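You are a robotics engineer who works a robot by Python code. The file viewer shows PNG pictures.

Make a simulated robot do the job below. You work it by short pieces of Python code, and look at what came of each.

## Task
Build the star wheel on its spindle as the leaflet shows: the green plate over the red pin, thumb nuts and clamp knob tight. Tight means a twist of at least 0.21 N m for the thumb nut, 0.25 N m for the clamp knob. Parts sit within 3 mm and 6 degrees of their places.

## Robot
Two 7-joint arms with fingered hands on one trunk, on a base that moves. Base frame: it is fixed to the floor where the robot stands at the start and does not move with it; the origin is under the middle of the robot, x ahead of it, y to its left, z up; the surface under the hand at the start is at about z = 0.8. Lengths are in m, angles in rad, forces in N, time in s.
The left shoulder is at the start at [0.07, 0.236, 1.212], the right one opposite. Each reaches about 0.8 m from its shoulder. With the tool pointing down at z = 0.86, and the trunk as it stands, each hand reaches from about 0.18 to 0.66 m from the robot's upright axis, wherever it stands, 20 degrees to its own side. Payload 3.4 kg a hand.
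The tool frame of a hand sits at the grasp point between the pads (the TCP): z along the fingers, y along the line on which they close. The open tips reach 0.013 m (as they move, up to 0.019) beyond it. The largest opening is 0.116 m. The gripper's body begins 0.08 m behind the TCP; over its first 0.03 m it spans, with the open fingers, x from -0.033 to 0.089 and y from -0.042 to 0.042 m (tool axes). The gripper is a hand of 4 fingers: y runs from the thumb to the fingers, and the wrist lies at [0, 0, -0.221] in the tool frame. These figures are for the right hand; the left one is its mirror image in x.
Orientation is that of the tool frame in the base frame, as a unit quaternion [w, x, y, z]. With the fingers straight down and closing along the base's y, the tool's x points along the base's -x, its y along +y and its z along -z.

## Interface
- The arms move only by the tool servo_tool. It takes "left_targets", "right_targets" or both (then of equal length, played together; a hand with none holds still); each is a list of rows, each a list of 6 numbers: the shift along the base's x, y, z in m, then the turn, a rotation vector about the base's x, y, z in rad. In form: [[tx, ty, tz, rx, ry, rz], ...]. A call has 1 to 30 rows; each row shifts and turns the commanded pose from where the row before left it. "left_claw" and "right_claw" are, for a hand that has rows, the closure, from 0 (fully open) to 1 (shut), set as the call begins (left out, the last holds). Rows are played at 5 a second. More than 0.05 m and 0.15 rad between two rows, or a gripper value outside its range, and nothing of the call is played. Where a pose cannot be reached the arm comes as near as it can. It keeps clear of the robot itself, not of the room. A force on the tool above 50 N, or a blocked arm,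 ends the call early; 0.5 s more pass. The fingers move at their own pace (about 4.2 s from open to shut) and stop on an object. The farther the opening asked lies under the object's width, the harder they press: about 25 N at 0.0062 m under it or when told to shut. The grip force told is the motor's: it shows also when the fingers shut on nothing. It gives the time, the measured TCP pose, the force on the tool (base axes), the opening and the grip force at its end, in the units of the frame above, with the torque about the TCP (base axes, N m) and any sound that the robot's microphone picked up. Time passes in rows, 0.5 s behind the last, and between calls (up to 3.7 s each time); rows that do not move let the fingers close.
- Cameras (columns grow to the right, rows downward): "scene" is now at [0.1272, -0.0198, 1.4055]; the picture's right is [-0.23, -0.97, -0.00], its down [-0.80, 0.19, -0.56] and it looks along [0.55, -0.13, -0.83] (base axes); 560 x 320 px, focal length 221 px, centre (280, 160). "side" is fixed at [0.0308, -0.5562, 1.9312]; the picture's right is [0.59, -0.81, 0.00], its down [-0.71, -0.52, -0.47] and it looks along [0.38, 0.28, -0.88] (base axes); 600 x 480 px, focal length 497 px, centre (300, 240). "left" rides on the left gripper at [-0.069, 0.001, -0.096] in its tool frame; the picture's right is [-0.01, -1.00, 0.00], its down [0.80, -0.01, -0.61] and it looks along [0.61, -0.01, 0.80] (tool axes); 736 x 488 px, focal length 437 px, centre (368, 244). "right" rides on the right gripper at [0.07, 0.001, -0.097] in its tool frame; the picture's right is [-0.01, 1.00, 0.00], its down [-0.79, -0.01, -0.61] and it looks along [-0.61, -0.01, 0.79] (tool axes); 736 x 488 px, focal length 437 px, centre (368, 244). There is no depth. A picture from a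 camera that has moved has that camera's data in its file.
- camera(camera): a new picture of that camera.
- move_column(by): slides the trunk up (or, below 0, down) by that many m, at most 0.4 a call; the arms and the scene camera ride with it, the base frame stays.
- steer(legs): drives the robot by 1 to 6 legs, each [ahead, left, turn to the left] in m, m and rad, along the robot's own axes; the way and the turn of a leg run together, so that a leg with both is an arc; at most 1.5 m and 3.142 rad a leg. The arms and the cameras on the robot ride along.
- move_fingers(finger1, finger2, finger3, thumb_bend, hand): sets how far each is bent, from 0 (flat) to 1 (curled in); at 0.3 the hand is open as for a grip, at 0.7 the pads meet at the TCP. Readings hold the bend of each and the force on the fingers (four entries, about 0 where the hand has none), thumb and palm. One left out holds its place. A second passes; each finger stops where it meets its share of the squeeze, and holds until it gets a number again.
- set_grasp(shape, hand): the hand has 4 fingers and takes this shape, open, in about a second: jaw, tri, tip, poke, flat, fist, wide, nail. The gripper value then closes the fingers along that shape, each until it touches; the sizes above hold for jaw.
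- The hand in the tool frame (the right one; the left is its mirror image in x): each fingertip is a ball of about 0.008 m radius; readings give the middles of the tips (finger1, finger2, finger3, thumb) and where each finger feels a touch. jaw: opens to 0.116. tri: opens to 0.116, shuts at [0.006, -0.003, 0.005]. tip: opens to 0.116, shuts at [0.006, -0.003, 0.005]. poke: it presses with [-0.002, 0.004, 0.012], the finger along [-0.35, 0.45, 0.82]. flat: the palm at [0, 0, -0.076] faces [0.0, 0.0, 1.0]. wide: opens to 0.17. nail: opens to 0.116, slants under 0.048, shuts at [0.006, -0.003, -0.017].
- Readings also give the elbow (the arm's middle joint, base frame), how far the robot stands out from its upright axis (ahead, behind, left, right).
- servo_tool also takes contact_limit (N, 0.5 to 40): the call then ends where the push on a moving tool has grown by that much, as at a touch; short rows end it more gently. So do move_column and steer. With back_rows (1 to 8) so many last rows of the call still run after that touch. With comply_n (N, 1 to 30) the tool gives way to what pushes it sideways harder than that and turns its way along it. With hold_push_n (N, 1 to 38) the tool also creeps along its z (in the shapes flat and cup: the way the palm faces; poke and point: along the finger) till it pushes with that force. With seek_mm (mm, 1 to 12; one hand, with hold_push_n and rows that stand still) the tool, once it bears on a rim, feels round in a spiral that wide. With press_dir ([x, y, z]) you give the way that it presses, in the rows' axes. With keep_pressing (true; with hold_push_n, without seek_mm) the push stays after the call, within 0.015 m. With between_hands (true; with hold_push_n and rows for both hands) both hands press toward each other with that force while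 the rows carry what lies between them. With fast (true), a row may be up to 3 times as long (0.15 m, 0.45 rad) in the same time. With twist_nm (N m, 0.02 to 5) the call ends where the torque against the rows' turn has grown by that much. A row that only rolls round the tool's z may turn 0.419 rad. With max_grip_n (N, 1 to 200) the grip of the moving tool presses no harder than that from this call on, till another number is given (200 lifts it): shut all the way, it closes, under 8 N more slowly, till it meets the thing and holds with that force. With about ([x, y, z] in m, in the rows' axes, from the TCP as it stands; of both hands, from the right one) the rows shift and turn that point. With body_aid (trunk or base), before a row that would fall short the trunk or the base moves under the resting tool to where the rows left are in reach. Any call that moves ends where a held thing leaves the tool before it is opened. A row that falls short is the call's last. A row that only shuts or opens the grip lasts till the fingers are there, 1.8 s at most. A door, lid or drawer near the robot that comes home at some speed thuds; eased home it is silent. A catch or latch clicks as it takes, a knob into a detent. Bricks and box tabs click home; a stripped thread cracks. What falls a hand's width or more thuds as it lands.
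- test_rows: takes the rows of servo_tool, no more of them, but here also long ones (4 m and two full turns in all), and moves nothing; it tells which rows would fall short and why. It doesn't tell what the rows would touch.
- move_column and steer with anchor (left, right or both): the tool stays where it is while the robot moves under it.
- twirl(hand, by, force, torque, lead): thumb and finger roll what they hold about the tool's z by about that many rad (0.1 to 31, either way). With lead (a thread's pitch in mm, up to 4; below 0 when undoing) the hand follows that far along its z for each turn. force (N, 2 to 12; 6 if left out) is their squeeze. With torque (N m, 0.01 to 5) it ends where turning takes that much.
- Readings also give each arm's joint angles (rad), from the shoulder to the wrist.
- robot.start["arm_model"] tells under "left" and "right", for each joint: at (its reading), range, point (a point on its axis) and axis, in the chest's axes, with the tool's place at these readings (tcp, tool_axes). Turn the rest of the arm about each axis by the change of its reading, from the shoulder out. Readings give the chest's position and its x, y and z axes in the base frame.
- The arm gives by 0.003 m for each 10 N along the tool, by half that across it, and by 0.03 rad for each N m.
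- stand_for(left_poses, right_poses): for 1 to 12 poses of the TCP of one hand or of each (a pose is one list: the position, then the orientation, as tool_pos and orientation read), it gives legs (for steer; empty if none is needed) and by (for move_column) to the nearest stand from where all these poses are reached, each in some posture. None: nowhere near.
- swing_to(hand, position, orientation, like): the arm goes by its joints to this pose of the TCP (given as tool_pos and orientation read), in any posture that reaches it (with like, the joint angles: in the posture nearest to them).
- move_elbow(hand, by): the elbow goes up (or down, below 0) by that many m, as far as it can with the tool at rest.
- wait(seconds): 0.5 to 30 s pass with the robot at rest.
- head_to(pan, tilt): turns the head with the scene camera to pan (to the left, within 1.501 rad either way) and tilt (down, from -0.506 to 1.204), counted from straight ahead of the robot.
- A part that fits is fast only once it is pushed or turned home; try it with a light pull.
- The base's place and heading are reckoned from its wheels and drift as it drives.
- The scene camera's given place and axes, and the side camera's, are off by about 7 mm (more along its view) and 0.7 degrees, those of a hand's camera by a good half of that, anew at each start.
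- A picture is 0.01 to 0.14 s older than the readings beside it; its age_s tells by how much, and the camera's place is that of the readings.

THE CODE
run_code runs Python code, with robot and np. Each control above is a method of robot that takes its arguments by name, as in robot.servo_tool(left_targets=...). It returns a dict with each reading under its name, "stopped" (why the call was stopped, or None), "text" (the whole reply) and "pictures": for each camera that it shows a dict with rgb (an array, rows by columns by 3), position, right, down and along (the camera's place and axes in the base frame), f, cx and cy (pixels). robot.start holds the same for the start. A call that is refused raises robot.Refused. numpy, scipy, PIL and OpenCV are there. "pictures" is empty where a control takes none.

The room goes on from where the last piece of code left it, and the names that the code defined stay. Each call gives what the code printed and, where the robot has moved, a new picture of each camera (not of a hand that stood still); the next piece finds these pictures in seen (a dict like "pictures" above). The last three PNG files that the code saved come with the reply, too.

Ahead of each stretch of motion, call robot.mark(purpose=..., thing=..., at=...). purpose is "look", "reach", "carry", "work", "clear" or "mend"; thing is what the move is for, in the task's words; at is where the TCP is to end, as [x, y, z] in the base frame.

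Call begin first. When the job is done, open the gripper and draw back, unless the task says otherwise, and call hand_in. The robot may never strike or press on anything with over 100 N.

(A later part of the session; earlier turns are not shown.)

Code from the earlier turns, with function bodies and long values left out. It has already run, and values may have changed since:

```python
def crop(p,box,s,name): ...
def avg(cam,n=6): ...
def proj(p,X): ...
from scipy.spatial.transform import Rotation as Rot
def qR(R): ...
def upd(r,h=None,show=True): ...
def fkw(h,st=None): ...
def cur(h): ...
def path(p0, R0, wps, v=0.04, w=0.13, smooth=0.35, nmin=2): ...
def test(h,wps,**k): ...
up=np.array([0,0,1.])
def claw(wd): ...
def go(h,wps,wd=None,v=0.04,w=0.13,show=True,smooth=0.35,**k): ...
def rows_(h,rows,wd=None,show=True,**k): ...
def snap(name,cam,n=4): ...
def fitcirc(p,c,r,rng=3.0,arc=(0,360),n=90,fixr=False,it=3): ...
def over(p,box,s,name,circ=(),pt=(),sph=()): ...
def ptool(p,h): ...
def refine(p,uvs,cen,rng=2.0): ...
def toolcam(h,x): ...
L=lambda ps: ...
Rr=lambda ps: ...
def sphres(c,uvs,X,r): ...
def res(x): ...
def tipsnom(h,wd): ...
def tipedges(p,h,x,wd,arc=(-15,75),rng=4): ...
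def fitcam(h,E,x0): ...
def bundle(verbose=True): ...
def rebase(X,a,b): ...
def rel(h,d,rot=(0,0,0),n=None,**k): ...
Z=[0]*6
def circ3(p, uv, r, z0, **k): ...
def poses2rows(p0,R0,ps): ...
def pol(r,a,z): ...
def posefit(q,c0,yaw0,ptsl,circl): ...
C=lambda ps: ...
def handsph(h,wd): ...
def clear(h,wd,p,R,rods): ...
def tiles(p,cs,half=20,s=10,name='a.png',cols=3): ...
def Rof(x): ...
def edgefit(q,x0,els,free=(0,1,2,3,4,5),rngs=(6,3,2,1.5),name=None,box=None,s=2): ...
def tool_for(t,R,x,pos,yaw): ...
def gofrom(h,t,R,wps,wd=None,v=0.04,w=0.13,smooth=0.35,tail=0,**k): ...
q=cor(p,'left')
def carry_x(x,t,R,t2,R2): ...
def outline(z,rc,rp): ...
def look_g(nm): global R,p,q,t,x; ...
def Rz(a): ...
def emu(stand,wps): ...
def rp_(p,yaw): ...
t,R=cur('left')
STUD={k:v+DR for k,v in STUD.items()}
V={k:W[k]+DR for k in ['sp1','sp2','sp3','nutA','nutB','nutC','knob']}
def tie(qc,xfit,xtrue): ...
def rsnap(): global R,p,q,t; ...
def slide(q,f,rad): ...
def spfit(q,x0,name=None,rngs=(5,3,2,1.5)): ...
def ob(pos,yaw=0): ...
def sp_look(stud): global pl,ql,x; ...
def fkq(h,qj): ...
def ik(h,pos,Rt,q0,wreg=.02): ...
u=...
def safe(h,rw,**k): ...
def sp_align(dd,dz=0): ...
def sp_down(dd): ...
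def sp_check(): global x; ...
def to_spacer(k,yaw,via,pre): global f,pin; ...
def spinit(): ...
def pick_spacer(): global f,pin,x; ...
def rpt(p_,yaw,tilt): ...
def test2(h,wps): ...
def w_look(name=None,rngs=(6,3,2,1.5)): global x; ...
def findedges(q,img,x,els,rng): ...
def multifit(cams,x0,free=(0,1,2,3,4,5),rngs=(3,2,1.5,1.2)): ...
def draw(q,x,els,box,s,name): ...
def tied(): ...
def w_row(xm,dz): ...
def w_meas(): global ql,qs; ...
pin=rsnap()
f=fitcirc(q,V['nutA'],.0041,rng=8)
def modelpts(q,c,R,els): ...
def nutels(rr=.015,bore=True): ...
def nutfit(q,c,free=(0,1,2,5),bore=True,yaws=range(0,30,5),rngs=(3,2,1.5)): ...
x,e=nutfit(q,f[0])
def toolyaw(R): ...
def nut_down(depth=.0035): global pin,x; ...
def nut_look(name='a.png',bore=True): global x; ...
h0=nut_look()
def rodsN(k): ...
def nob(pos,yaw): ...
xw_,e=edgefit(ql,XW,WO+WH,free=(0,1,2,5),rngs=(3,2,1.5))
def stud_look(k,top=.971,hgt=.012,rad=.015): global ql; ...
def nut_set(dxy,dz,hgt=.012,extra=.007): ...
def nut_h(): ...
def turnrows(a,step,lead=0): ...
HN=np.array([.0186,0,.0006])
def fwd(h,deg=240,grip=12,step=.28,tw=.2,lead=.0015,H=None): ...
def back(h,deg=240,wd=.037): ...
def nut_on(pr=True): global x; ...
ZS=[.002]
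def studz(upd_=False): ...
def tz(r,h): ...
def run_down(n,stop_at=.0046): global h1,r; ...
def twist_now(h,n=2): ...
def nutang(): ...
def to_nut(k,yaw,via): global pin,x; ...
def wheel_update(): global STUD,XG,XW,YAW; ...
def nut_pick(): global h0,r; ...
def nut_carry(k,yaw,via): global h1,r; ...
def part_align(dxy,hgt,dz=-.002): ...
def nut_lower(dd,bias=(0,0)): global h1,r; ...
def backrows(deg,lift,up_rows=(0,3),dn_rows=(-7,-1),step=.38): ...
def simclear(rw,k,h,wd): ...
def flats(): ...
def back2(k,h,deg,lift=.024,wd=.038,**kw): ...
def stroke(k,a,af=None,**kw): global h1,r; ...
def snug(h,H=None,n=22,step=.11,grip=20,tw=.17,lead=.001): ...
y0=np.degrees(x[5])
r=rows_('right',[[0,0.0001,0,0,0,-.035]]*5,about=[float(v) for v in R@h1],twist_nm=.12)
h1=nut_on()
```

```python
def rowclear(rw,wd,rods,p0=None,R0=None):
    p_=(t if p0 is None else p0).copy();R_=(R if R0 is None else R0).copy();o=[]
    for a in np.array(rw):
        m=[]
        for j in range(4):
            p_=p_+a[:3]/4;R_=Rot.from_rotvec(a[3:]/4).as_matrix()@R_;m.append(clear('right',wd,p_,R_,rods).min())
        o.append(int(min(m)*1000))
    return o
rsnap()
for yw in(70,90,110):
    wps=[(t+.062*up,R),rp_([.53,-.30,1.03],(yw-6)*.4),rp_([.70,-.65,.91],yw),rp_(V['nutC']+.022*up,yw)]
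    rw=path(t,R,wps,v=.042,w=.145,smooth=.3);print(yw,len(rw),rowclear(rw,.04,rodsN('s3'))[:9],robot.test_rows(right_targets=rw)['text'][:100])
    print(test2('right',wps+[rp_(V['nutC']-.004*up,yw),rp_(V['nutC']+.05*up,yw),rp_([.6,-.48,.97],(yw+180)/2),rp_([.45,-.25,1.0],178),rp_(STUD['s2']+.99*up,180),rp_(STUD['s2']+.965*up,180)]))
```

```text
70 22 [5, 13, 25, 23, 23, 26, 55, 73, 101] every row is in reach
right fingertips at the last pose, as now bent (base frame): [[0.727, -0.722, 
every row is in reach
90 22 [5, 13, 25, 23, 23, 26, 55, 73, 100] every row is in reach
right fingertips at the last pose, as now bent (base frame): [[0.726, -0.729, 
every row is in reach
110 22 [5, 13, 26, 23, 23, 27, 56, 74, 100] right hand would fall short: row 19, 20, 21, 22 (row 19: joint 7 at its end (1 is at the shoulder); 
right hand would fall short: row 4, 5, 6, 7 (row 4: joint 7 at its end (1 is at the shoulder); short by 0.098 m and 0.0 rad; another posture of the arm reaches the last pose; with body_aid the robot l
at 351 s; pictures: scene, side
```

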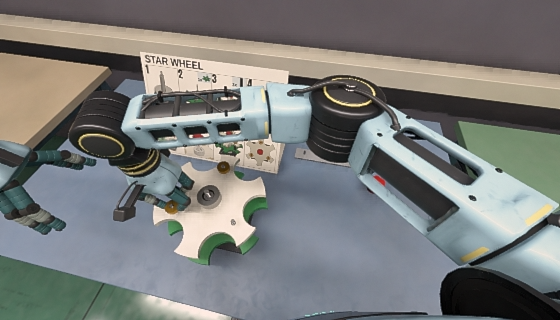

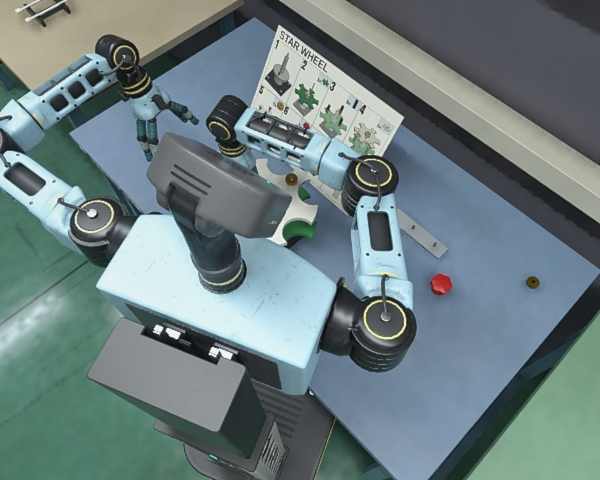

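```python
yw=72;k='nutC'
robot.mark(purpose='clear',thing='thumb nut',at=[float(v) for v in t+.06*up])
r=rows_('right',[Z]*3,wd=0.0385,show=False);print(r['right_finger forces'],r['right_fingertips'],r['right_ft_torque'])
robot.mark(purpose='reach',thing='thumb nut',at=[float(v) for v in rp_(V[k]-.0035*up,yw)[0]])
y1=np.degrees(x[5]);h1=nut_on();print('nut turned on release',(np.degrees(x[5])-y1+15)%30-15)
assert max(r['right_finger forces'])<.6
wps=[(t+.062*up,R),rp_([.53,-.30,1.03],(yw-6)*.4),rp_([.70,-.65,.91],yw),rp_(V[k]+.024*up,yw)]
r=safe('right',path(t,R,wps,v=.042,w=.145,smooth=.3))
pin=rsnap();f=fitcirc(q,V[k],.0147,rng=10,fixr=True);x,e=nutfit(q,f[0]);print(x[:3],np.degrees(x[5])%30,e,pin)
u=proj(q,x[:3]).astype(int);draw(q,x,nutels(),(u[0]-70,u[1]-70,u[0]+70,u[1]+70),5,'a.png')
crop(avg('left',3),(190,150,540,470),3,'b.png')
```

```text
[0.1, 0.0, 0.1, 0.1, 0.8, 0.1] [[0.0192, 0.0271, 0.0037], [-0.019, 0.0274, 0.0053], [-0.0183, -0.0271, 0.0048], [0.0181, -0.027, 0.0045]] [0.0, 0.01, 0.0]
yaw -6 nut in tool [0.0191 0.0003 0.0004] flats -13.1 (0.07, 57, 60) stud over nut 0.0034
nut turned on release 0.5514177877193482
Traceback (most recent call last):
  File "code115", line 6, in <module>
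    assert max(r['right_finger forces'])<.6
           ^^^^^^^^^^^^^^^^^^^^^^^^^^^^^^^^
AssertionError
at 352 s; pictures: scene, right, side
```

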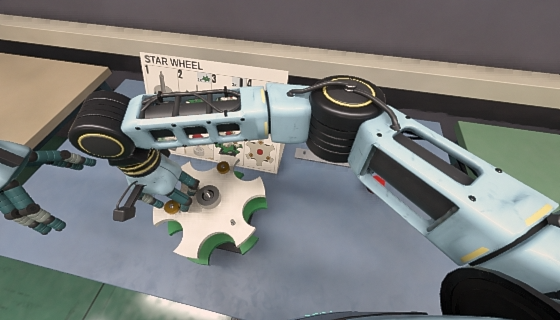

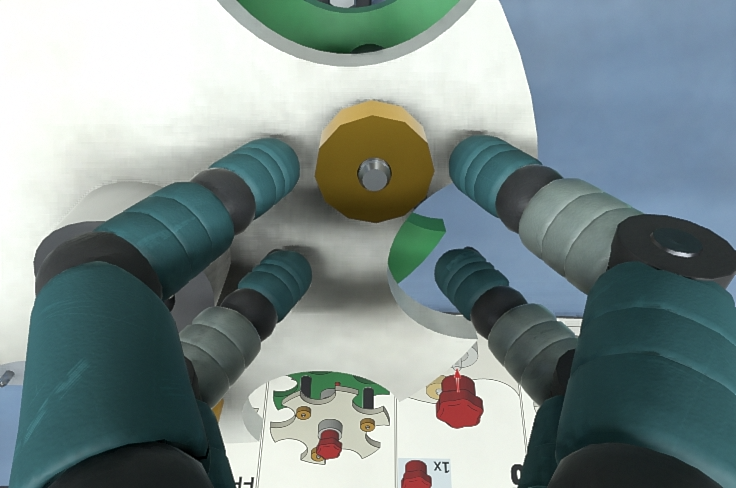

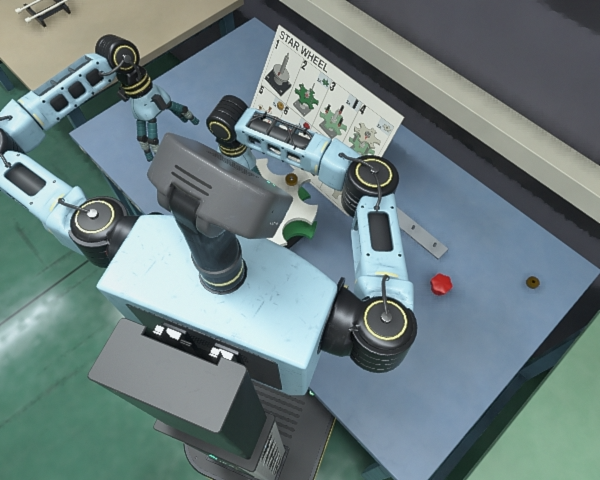

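```python
print(r['right_touch'] if 'right_touch' in r else None)
wps=[(t+.062*up,R),rp_([.53,-.30,1.03],(yw-6)*.4),rp_([.70,-.65,.91],yw),rp_(V[k]+.024*up,yw)]
r=safe('right',path(t,R,wps,v=.042,w=.145,smooth=.3))
pin=rsnap();f=fitcirc(q,V[k],.0147,rng=10,fixr=True);x,e=nutfit(q,f[0]);print(x[:3],np.degrees(x[5])%30,e,pin)
u=proj(q,x[:3]).astype(int);draw(q,x,nutels(),(u[0]-70,u[1]-70,u[0]+70,u[1]+70),5,'a.png')
crop(avg('left',3),(190,150,540,470),3,'b.png')
```

```text
[None, None, None, [0.019, -0.0288, 0.0141]]
t 358.1 stopped None
   tool_pos [0.7513, -0.7109, 0.8439]
   orientation [0.001, -0.587, 0.809, 0.006]
   ft_force [0.1, 0.2, -0.4]
   ft_torque [0.0, 0.01, -0.01]
   gripper_width 0.0392
   grasp_force 0.0
   finger forces [0.0, 0.0, 0.1, 0.1, 0.0, 0.1]
   joint angles [1.169, 1.161, -1.457, 1.033, 1.576, -1.272, -2.704]
   {"right joints allow a turn about the tool's z of": [5.585, -0.175]}
[ 0.7447 -0.7276  0.8153] 22.58878823788306 (0.1, 84, 84) [ 0.747  -0.7284  0.8409]
at 358 s; pictures: scene, right, side, a.png, b.png
```

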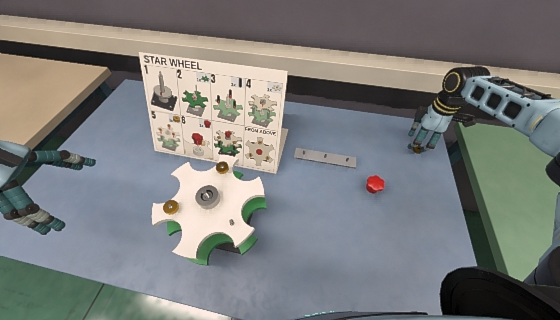

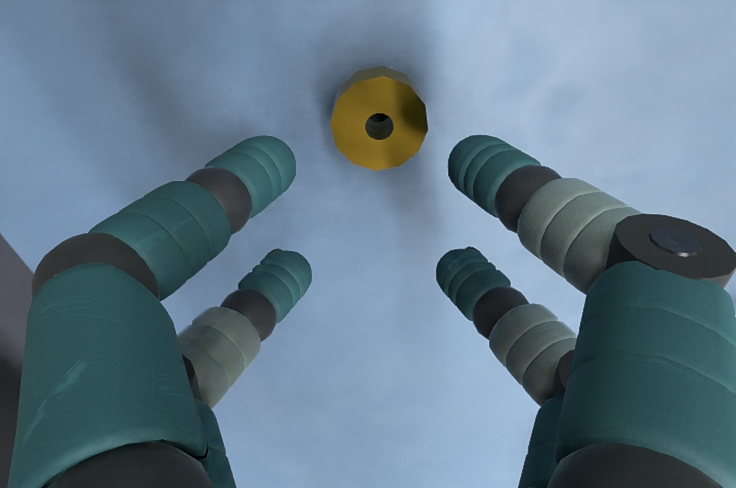

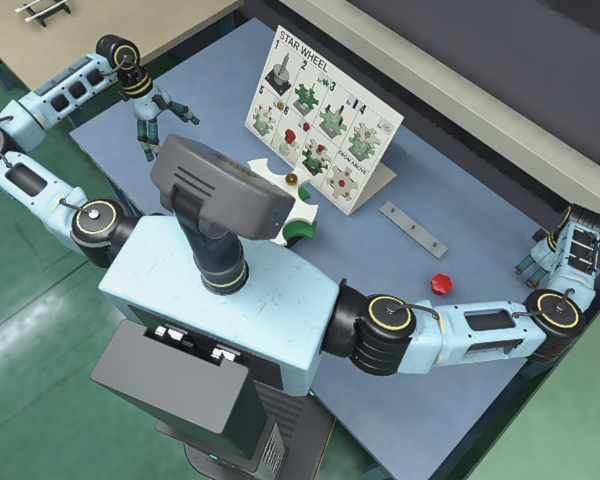

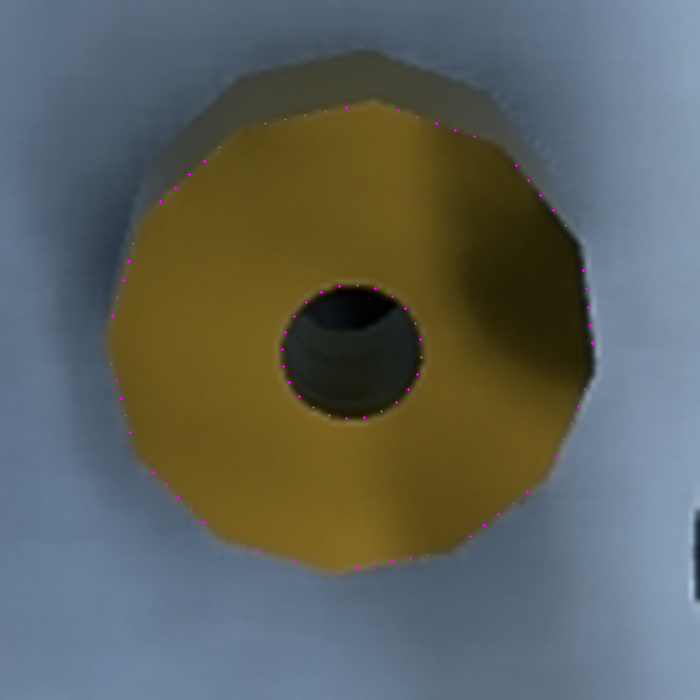

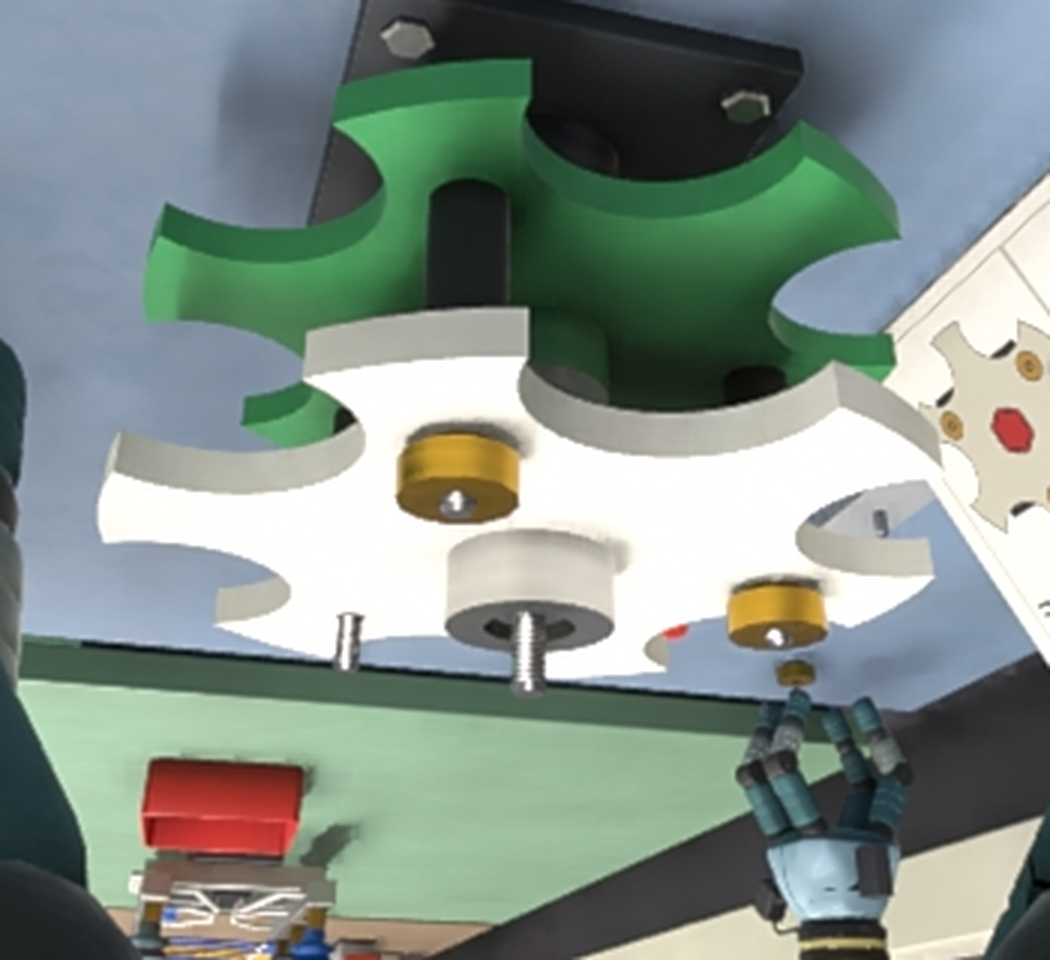

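```python
nut_pick()
```

```text
t 359.9 stopped None
   tool_pos [0.7439, -0.7096, 0.8145]
   orientation [-0.001, -0.661, 0.751, 0.001]
   ft_force [0.3, -0.4, 0.2]
   ft_torque [0.03, -0.03, 0.01]
   gripper_width 0.0392
   grasp_force 0.0
   finger forces [0.0, 0.0, 0.0, 0.0, 0.1, 0.0]
   joint angles [1.103, 1.147, -1.461, 1.033, 1.571, -1.201, -2.878]
   {"right joints allow a turn about the tool's z of": [5.76, 0.0]}
[ 0.7452 -0.7282  0.8149] (0.1, 84, 84) nut top from pinch (tool) [ 0.0014 -0.0013 -0.004 ]
t 362.4 stopped None
   tool_pos [0.7464, -0.7107, 0.8153]
   orientation [-0.001, -0.661, 0.751, 0.001]
   ft_force [0.0, 0.2, 0.7]
   ft_torque [0.0, -0.02, -0.01]
   gripper_width 0.0159
   grasp_force 4.8
   finger forces [6.7, 0.0, 0.1, 0.0, 6.2, 0.0]
   joint angles [1.103, 1.141, -1.459, 1.023, 1.573, -1.201, -2.883]
   {'left_mean force': [0.26, -0.13, 0.32], 'right_mean force': [0.03, -0.07, 0.16], 'right_touch': [[0.0183, 0.0164, 0.0052], None, None, [0.0202, -0.0148, 0.0055]], "right joints allow a turn about the tool's z of": [5.76, 0.0]}
nut [ 0.7415 -0.7282  0.8164] [-0.4593 -2.0272 19.4958] (0.11, 75, 84) in tool [ 0.0199  0.0016 -0.0001]
at 362 s; pictures: scene, right, side
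```

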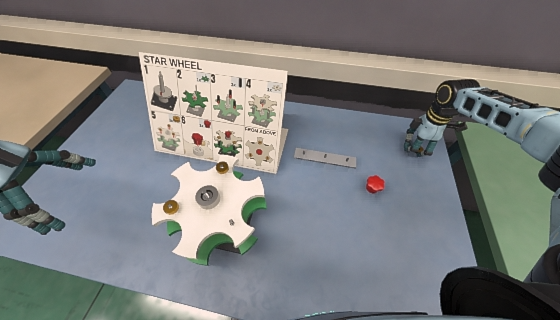

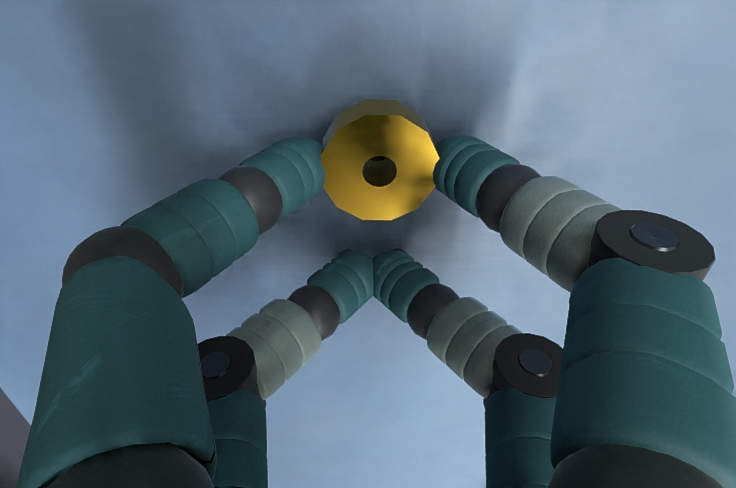

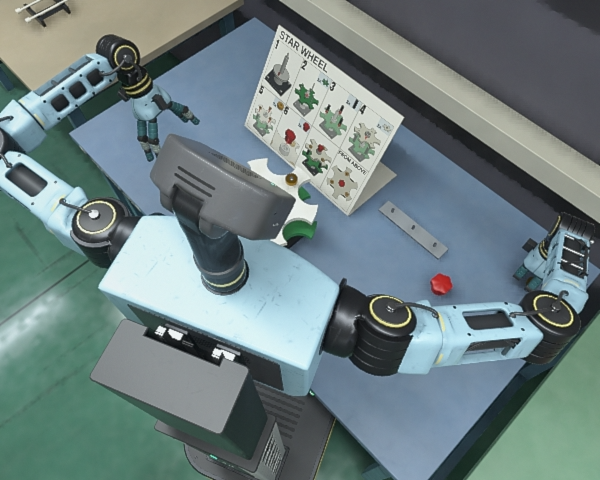

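```python
h1=h0
via=[([.735,-.715,.885],80),([.60,-.48,.97],122),([.45,-.27,1.005],168)]
tx=test2('right',[(t+.024*up,R)]+[nob(a,b) for a,b in via]+[nob(STUD['s2']+.993*up,178),nob(STUD['s2']+.968*up,178)]);print(tx);assert tx.startswith('every')
nut_carry('s2',178,via)
dd=stud_look('s2',top=.971,hgt=.014,rad=.015)
```

```text
every row is in reach
nut [ 0.7421 -0.7275  0.8371] [-0.0194 -0.8796 19.8585] (0.17, 77, 84) in tool [0.0196 0.0016 0.001 ]
t 368.9 stopped None
   tool_pos [0.4065, -0.1822, 0.992]
   orientation [0.001, 1.0, -0.02, -0.004]
   ft_force [-0.3, 0.2, -1.3]
   ft_torque [0.03, 0.01, 0.01]
   gripper_width 0.0152
   grasp_force 4.4
   finger forces [4.4, 0.1, 0.0, 0.0, 4.1, 0.0]
   joint angles [1.443, 0.113, -1.464, 1.991, 1.496, -1.702, -2.545]
   {'right_touch': [[0.0178, 0.0165, 0.0036], None, None, [0.0211, -0.0136, 0.0054]], "right joints allow a turn about the tool's z of": [5.585, -0.349]}
nut [ 0.4268 -0.1818  0.992 ] [  0.0787   0.1388 112.8226] (0.14, 77, 84) in tool [0.0198 0.001  0.0012]
white by right cam [-0.0001  0.0003  0.0018] 108.30661194141928 (0.36, 31, 162)
stud top - part bottom [ 0.0021 -0.0009 -0.0052]
at 369 s; pictures: scene, right, side, a.png, b.png
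```

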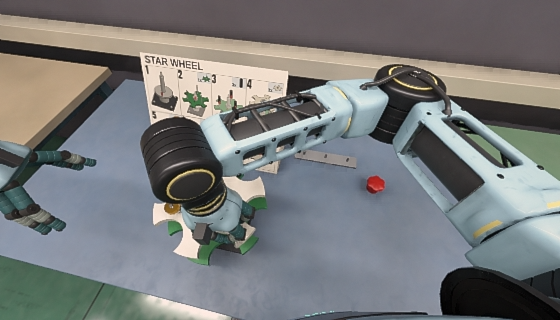

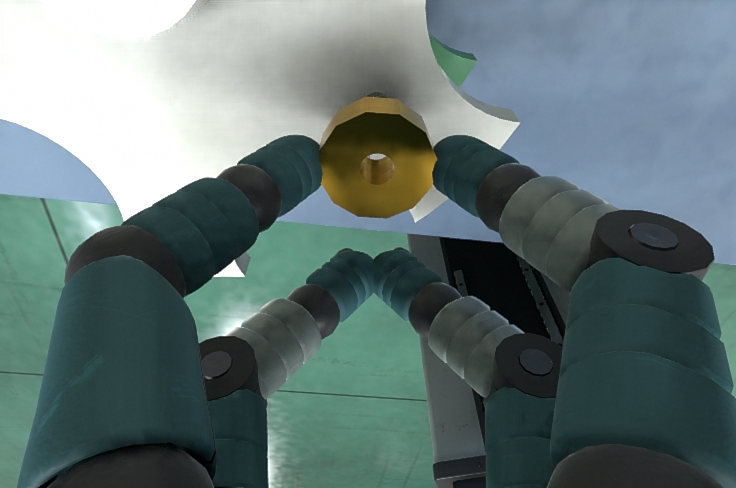

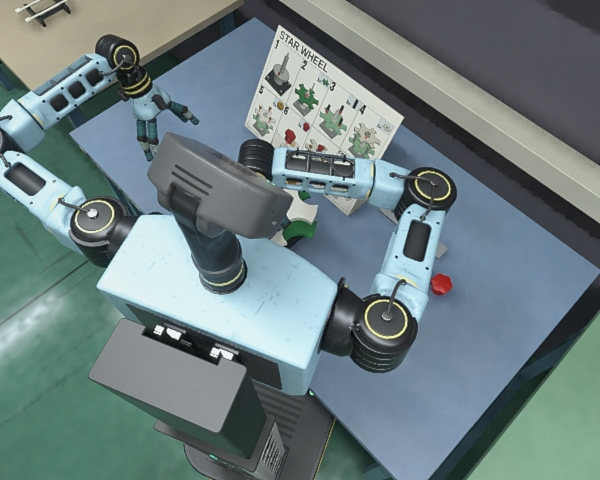

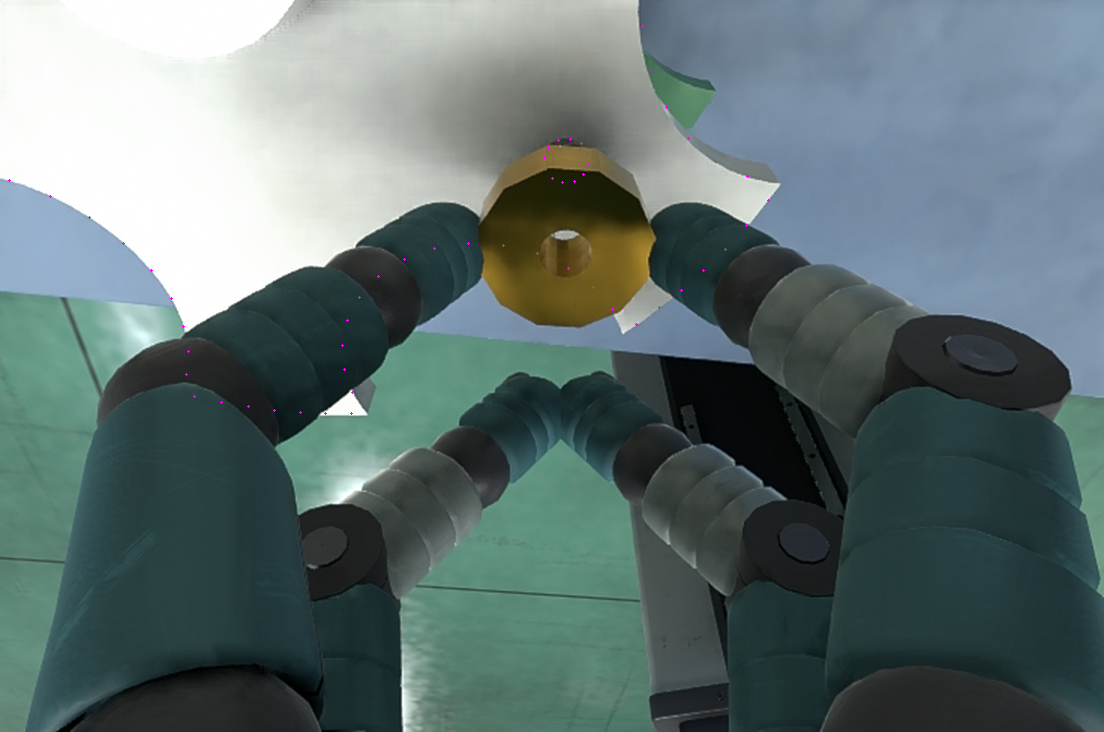

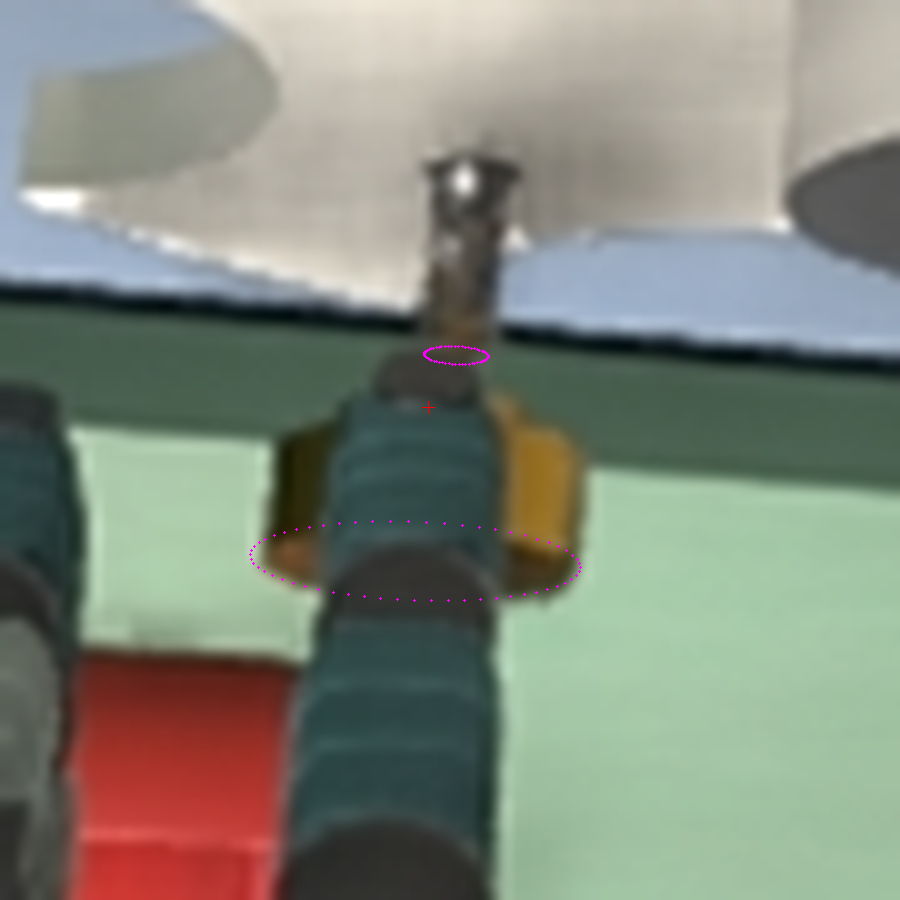

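```python
nut_lower(dd,bias=(0,0))
ZS[0]=-.0025;print(studz(True))
```

```text
t 372.1 stopped stopped in row 12 (right hand): the force on the tool changed by as much as was asked; the commanded pose now lies on the row's line, as far along as the tool got
   tool_pos [0.4096, -0.1834, 0.9725]
   orientation [0.001, 1.0, -0.02, -0.002]
   ft_force [-1.4, 0.8, 0.8]
   ft_torque [-0.01, -0.02, 0.03]
   gripper_width 0.0159
   grasp_force 9.0
   finger forces [7.7, 0.0, 0.0, 0.1, 9.1, 0.0]
   joint angles [1.414, 0.133, -1.506, 1.993, 1.449, -1.67, -2.562]
   {'right_touch': [[0.0187, 0.0147, 0.0048], None, None, [0.019, -0.0126, 0.0038]], "right joints allow a turn about the tool's z of": [5.585, -0.349], 'stopped in row 12 (right hand)': "the force on the tool changed by as much as was asked; the commanded pose now lies on the row's line, as far along as the tool got"}
nut [ 0.4266 -0.1835  0.9752] [  0.0289   0.051  103.0935] (0.1, 77, 84) in tool [ 0.0179  0.001  -0.0006]
top over white plate 0.0194 (0.26, 20, 162)
-0.0017
at 372 s; pictures: scene, right, side, c.png
```

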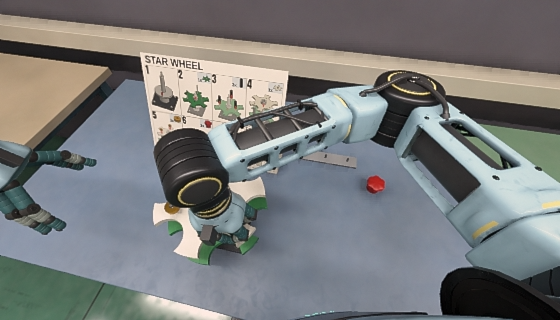

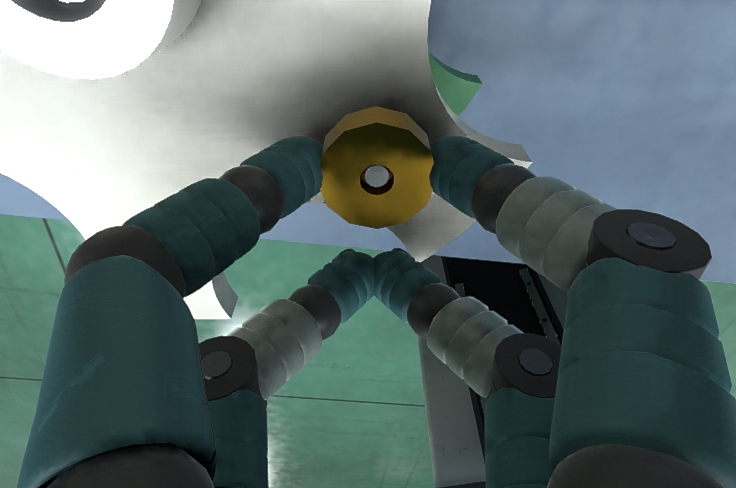

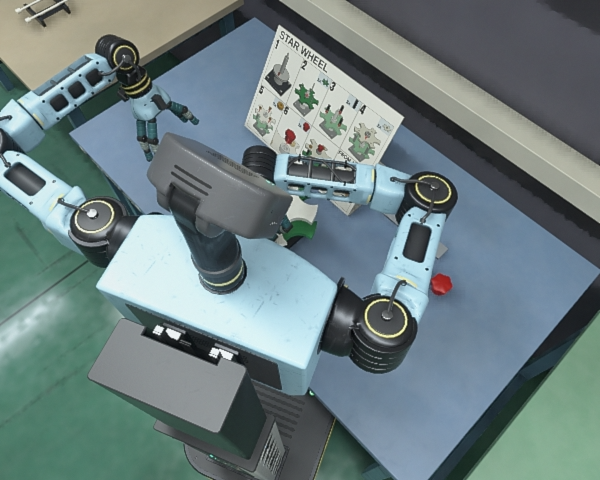

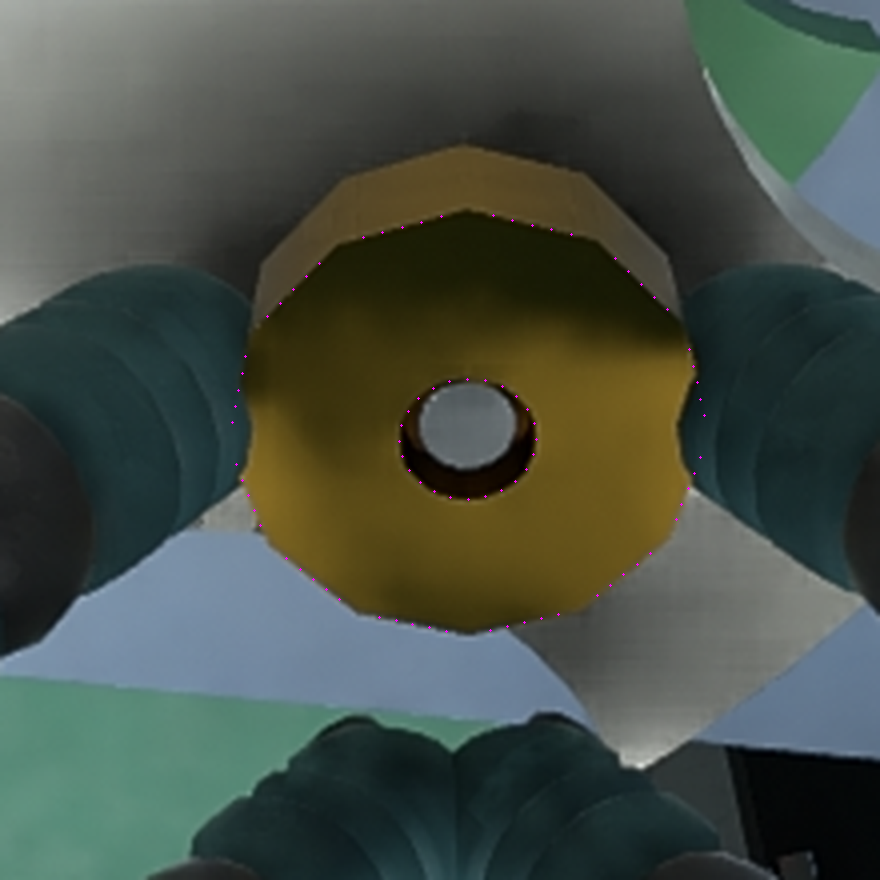

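```python
c=x[:3].copy();tx=test2('right',[nob(c,y) for y in np.linspace(150,-136,9)]);print(tx);assert tx.startswith('every')
robot.mark(purpose='work',thing='thumb nut',at=[float(v) for v in t-.0045*up])
r=rows_('right',[[-.0005,0,0,0,0,-.08]]+[[0,0,0,0,0,-.149]]*17,about=[float(v) for v in R@h1],hold_push_n=2,twist_nm=.25)
h1=nut_on();z_=studz(True);print(z_,tz(r,h1))
assert not r['stopped'] and z_>-.0016
r=rows_('right',turnrows(-np.radians(163),.28,.0011),about=[float(v) for v in R@h1],fast=True,twist_nm=.2)
h1=nut_on();print(studz(True),tz(r,h1));draw(q,x,nutels(),(260,70,480,290),4,'a.png')
for kw in(dict(up_rows=(2,6),dn_rows=(-3,0)),dict(up_rows=(2,6),dn_rows=(-4,0))):
    print(simclear(backrows(315,.024,**kw),'s2',h1,.038))
```

```text
every row is in reach
t 376.3 stopped None
   tool_pos [0.4444, -0.1771, 0.971]
   orientation [0.002, -0.244, 0.97, -0.001]
   ft_force [-0.6, 1.6, 2.7]
   ft_torque [-0.01, 0.05, 0.0]
   gripper_width 0.0158
   grasp_force 10.1
   finger forces [10.2, 0.0, 0.1, 0.1, 8.6, 0.1]
   joint angles [1.262, 0.134, -1.379, 1.911, 1.319, -1.81, -0.086]
   {'right_touch': [[0.0175, 0.0153, 0.0044], None, None, [0.0193, -0.0139, 0.0042]], "right joints allow a turn about the tool's z of": [3.142, -2.793]}
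yaw 28 nut in tool [ 0.018   0.0012 -0.0008] flats -14.6 (0.07, 55, 60) stud over nut -0.0013
-0.0013 0.031
t 379.4 stopped None
   tool_pos [0.4152, -0.1963, 0.9714]
   orientation [-0.001, 0.923, 0.384, -0.002]
   ft_force [1.5, 2.5, -0.3]
   ft_torque [0.05, 0.04, 0.04]
   gripper_width 0.0156
   grasp_force 10.1
   finger forces [8.7, 0.0, 0.0, 0.1, 9.2, 0.0]
   joint angles [1.311, 0.175, -1.436, 2.046, 1.382, -1.759, 2.878]
   {'right_touch': [[0.0185, 0.0151, 0.0035], None, None, [0.0199, -0.014, 0.0041]], "right joints allow a turn about the tool's z of": [0.175, -5.76]}
yaw -135 nut in tool [ 0.0188  0.0011 -0.001 ] flats -14.8 (0.13, 54, 60) stud over nut -0.0008
-0.0008 0.024
[(-134, np.float64(49.2)), (-134, np.float64(49.2)), (-134, np.float64(49.2)), (-124, np.float64(46.8)), (-103, np.float64(37.1)), (-82, np.float64(29.0)), (-61, np.float64(24.6)), (-40, np.float64(24.2)), (-19, np.float64(21.4)), (1, np.float64(13.1)), (22, np.float64(11.9)), (43, np.float64(13.8)), (64, np.float64(14.9)), (85, np.float64(11.7)), (-253, np.float64(12.1)), (-232, np.float64(18.5)), (-211, np.float64(20.4)), (-190, np.float64(20.7)), (-179, np.float64(23.7))]
[(-134, np.float64(49.2)), (-134, np.float64(49.2)), (-134, np.float64(49.2)), (-124, np.float64(46.8)), (-103, np.float64(37.1)), (-82, np.float64(29.0)), (-61, np.float64(24.6)), (-40, np.float64(24.2)), (-19, np.float64(21.4)), (1, np.float64(13.1)), (22, np.float64(11.9)), (43, np.float64(13.8)), (64, np.float64(14.9)), (85, np.float64(11.7)), (-253, np.float64(12.1)), (-232, np.float64(17.1)), (-211, np.float64(18.9)), (-190, np.float64(19.4)), (-179, np.float64(23.3))]
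at 379 s; pictures: scene, right, side, a.png
```

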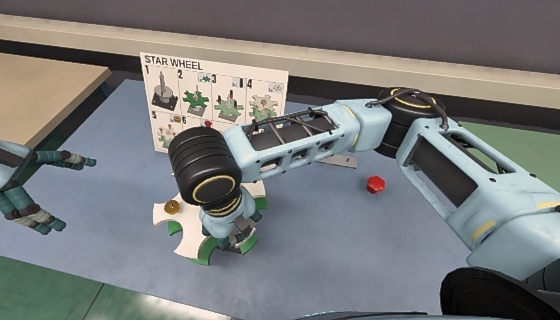

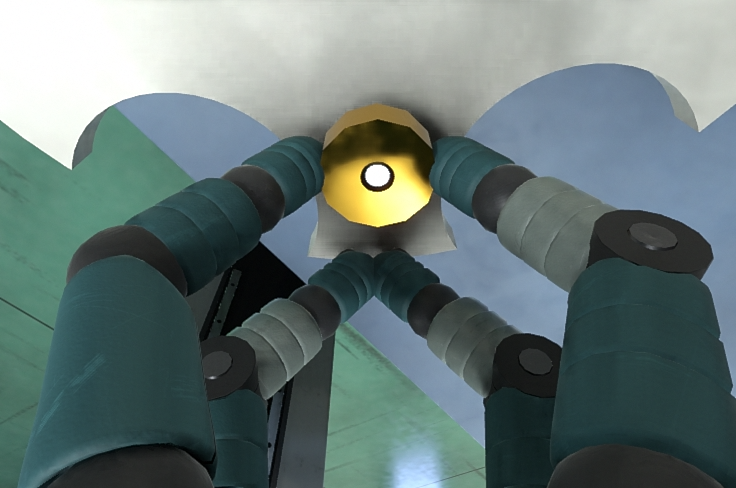

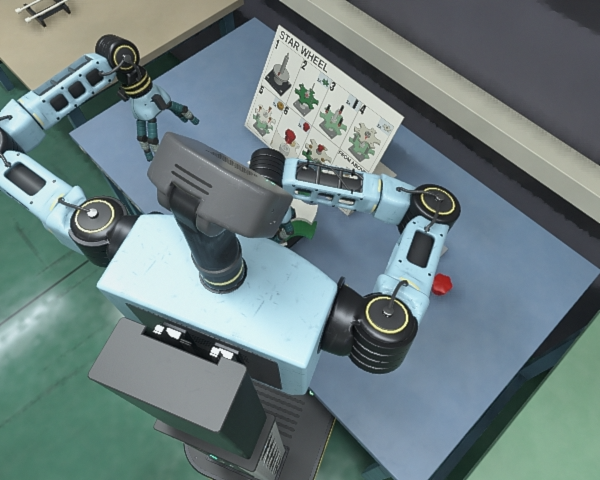

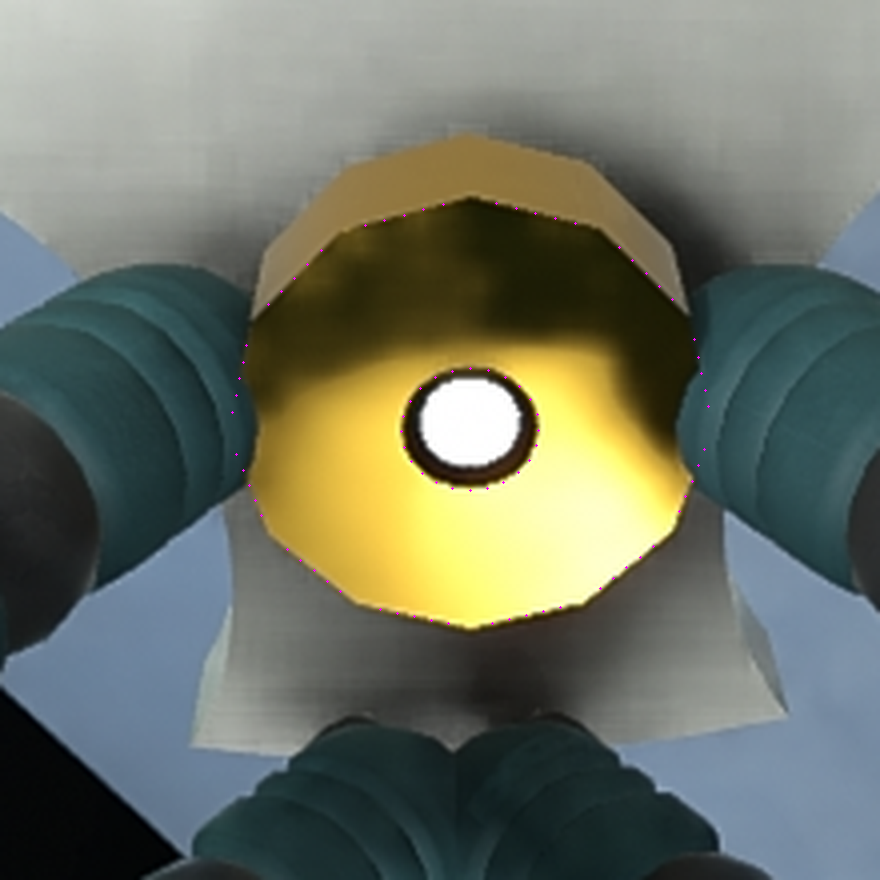

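```python
z0=ZS[0]
for a in (315,315,315):
    z_=stroke('s2',a,up_rows=(2,6),dn_rows=(-4,0))
    if r['stopped'] or z_-z0<.0004: break
    z0=z_
```

```text
back None [0.0, 0.9, -0.4] [0.0, 0.0, 0.1, 0.0, 0.0, 0.0] -2.588
yaw -180 nut in tool [ 0.0194  0.0014 -0.0007] flats 0.5 (0.07, 59, 60) stud over nut -0.0007
t 390.6 None F [0.8, 1.5, 0.0] T [-0.04, -0.01, 0.03] [11.3, 0.1, 0.0, 0.1, 11.3, 0.0] []
yaw -135 nut in tool [ 0.0182  0.0003 -0.0005] flats 10.7 (0.12, 53, 60) stud over nut -0.0003
    -0.0003 0.02 2.871
back None [-0.4, 0.2, 0.2] [0.1, 0.0, 0.0, 0.0, 0.1, 0.0] -2.595
yaw -180 nut in tool [ 0.019   0.0002 -0.0008] flats -4.8 (0.09, 60, 60) stud over nut 0.0003
t 401.6 None F [-1.3, 3.9, 1.1] T [0.01, 0.0, 0.1] [9.5, 0.0, 0.0, 0.0, 13.7, 0.1] []
yaw -135 nut in tool [ 0.0184 -0.0002 -0.0006] flats 3.5 (0.13, 56, 60) stud over nut 0.0009
    0.0009 0.033 2.876
back None [0.2, -0.2, 0.4] [0.1, 0.1, 0.0, 0.0, 0.0, 0.0] -2.599
yaw -180 nut in tool [ 0.0174 -0.0002  0.    ] flats -12.2 (0.07, 60, 60) stud over nut 0.0012
t 412.9 None F [1.2, -0.2, 0.5] T [0.04, -0.01, 0.04] [11.5, 0.0, 0.0, 0.0, 11.2, 0.0] []
yaw -135 nut in tool [ 0.0193  0.0002 -0.0002] flats 0.5 (0.14, 55, 60) stud over nut 0.0017
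    0.0017 0.059 2.871
at 413 s; pictures: scene, side, a.png
```

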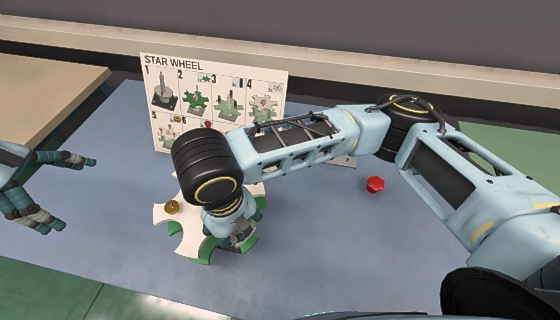

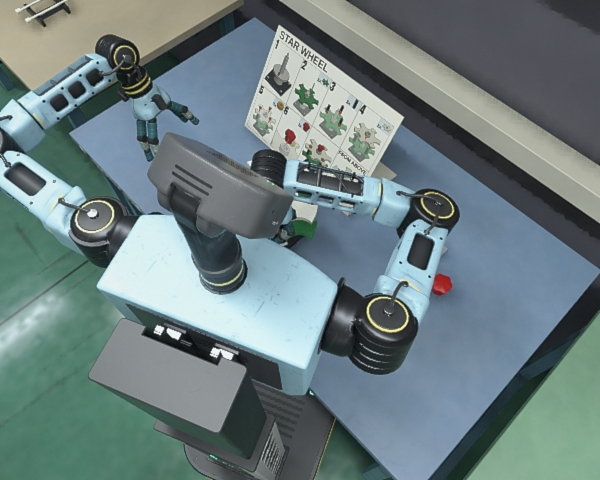

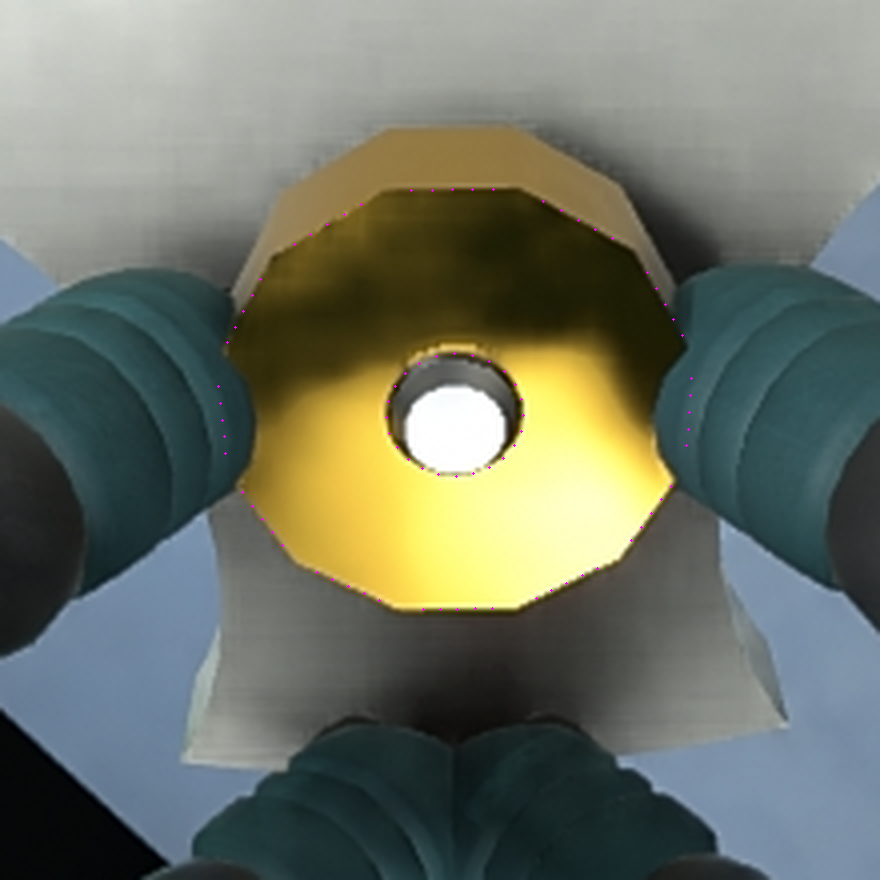

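```python
z_=stroke('s2',285,up_rows=(2,6),dn_rows=(-3,0));assert not r['stopped']
a=270+flats()%30
if a<280: a+=30
print(a)
r=back2('s2',h1,a,up_rows=(2,6),dn_rows=(-3,0));h1=nut_on()
assert not r['stopped'] and np.linalg.norm(h1-HN)<.004
r=snug(h1,H=HN+[0,0,.0007],n=22,step=.145,grip=22);h1=nut_on();print(studz(True),tz(r,h1));draw(q,x,nutels(),(260,70,480,290),4,'a.png')
```

```text
back None [-1.0, 0.4, 0.2] [0.1, 0.0, 0.0, 0.0, 0.1, 0.1] -2.089
yaw -210 nut in tool [ 0.0186  0.0017 -0.0008] flats -14.7 (0.1, 59, 60) stud over nut 0.0022
t 424.0 None F [2.1, 0.7, -0.7] T [-0.04, 0.01, 0.01] [11.4, 0.1, 0.0, 0.0, 9.9, 0.0] []
yaw -135 nut in tool [ 0.0189  0.0004 -0.0003] flats -3.2 (0.11, 52, 60) stud over nut 0.0024
    0.0024 0.028 2.869
296.7504070495628
back None [0.4, -0.5, -0.2] [0.0, 0.0, 0.0, 0.0, 0.0, 0.1] -2.278
yaw -198 nut in tool [ 0.0205 -0.0004  0.0007] flats 0.3 (0.1, 59, 60) stud over nut 0.0029
t 435.8 stopped stopped in row 30 (right hand): the torque grew by the amount asked; the commanded pose is now the measured one
   tool_pos [0.4455, -0.1914, 0.9691]
   orientation [0.003, 0.161, 0.987, -0.001]
   ft_force [-0.1, 1.4, 0.2]
   ft_torque [0.07, -0.02, 0.18]
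   gripper_width 0.0162
   grasp_force 22.3
   finger forces [21.2, 0.0, 0.1, 0.0, 19.8, 0.0]
   joint angles [1.372, 0.202, -1.468, 1.962, 1.405, -1.703, 0.752]
   {'right_touch': [[0.0181, 0.014, 0.0034], None, None, [0.0185, -0.0138, 0.0033]], "right joints allow a turn about the tool's z of": [2.269, -3.665], 'stopped in row 30 (right hand)': 'the torque grew by the amount asked; the commanded pose is now the measured one'}
yaw -18 nut in tool [0.0203 0.0003 0.0006] flats -3.7 (0.07, 50, 60) stud over nut 0.0034
0.0034 0.206
at 436 s; pictures: scene, right, side, a.png
```

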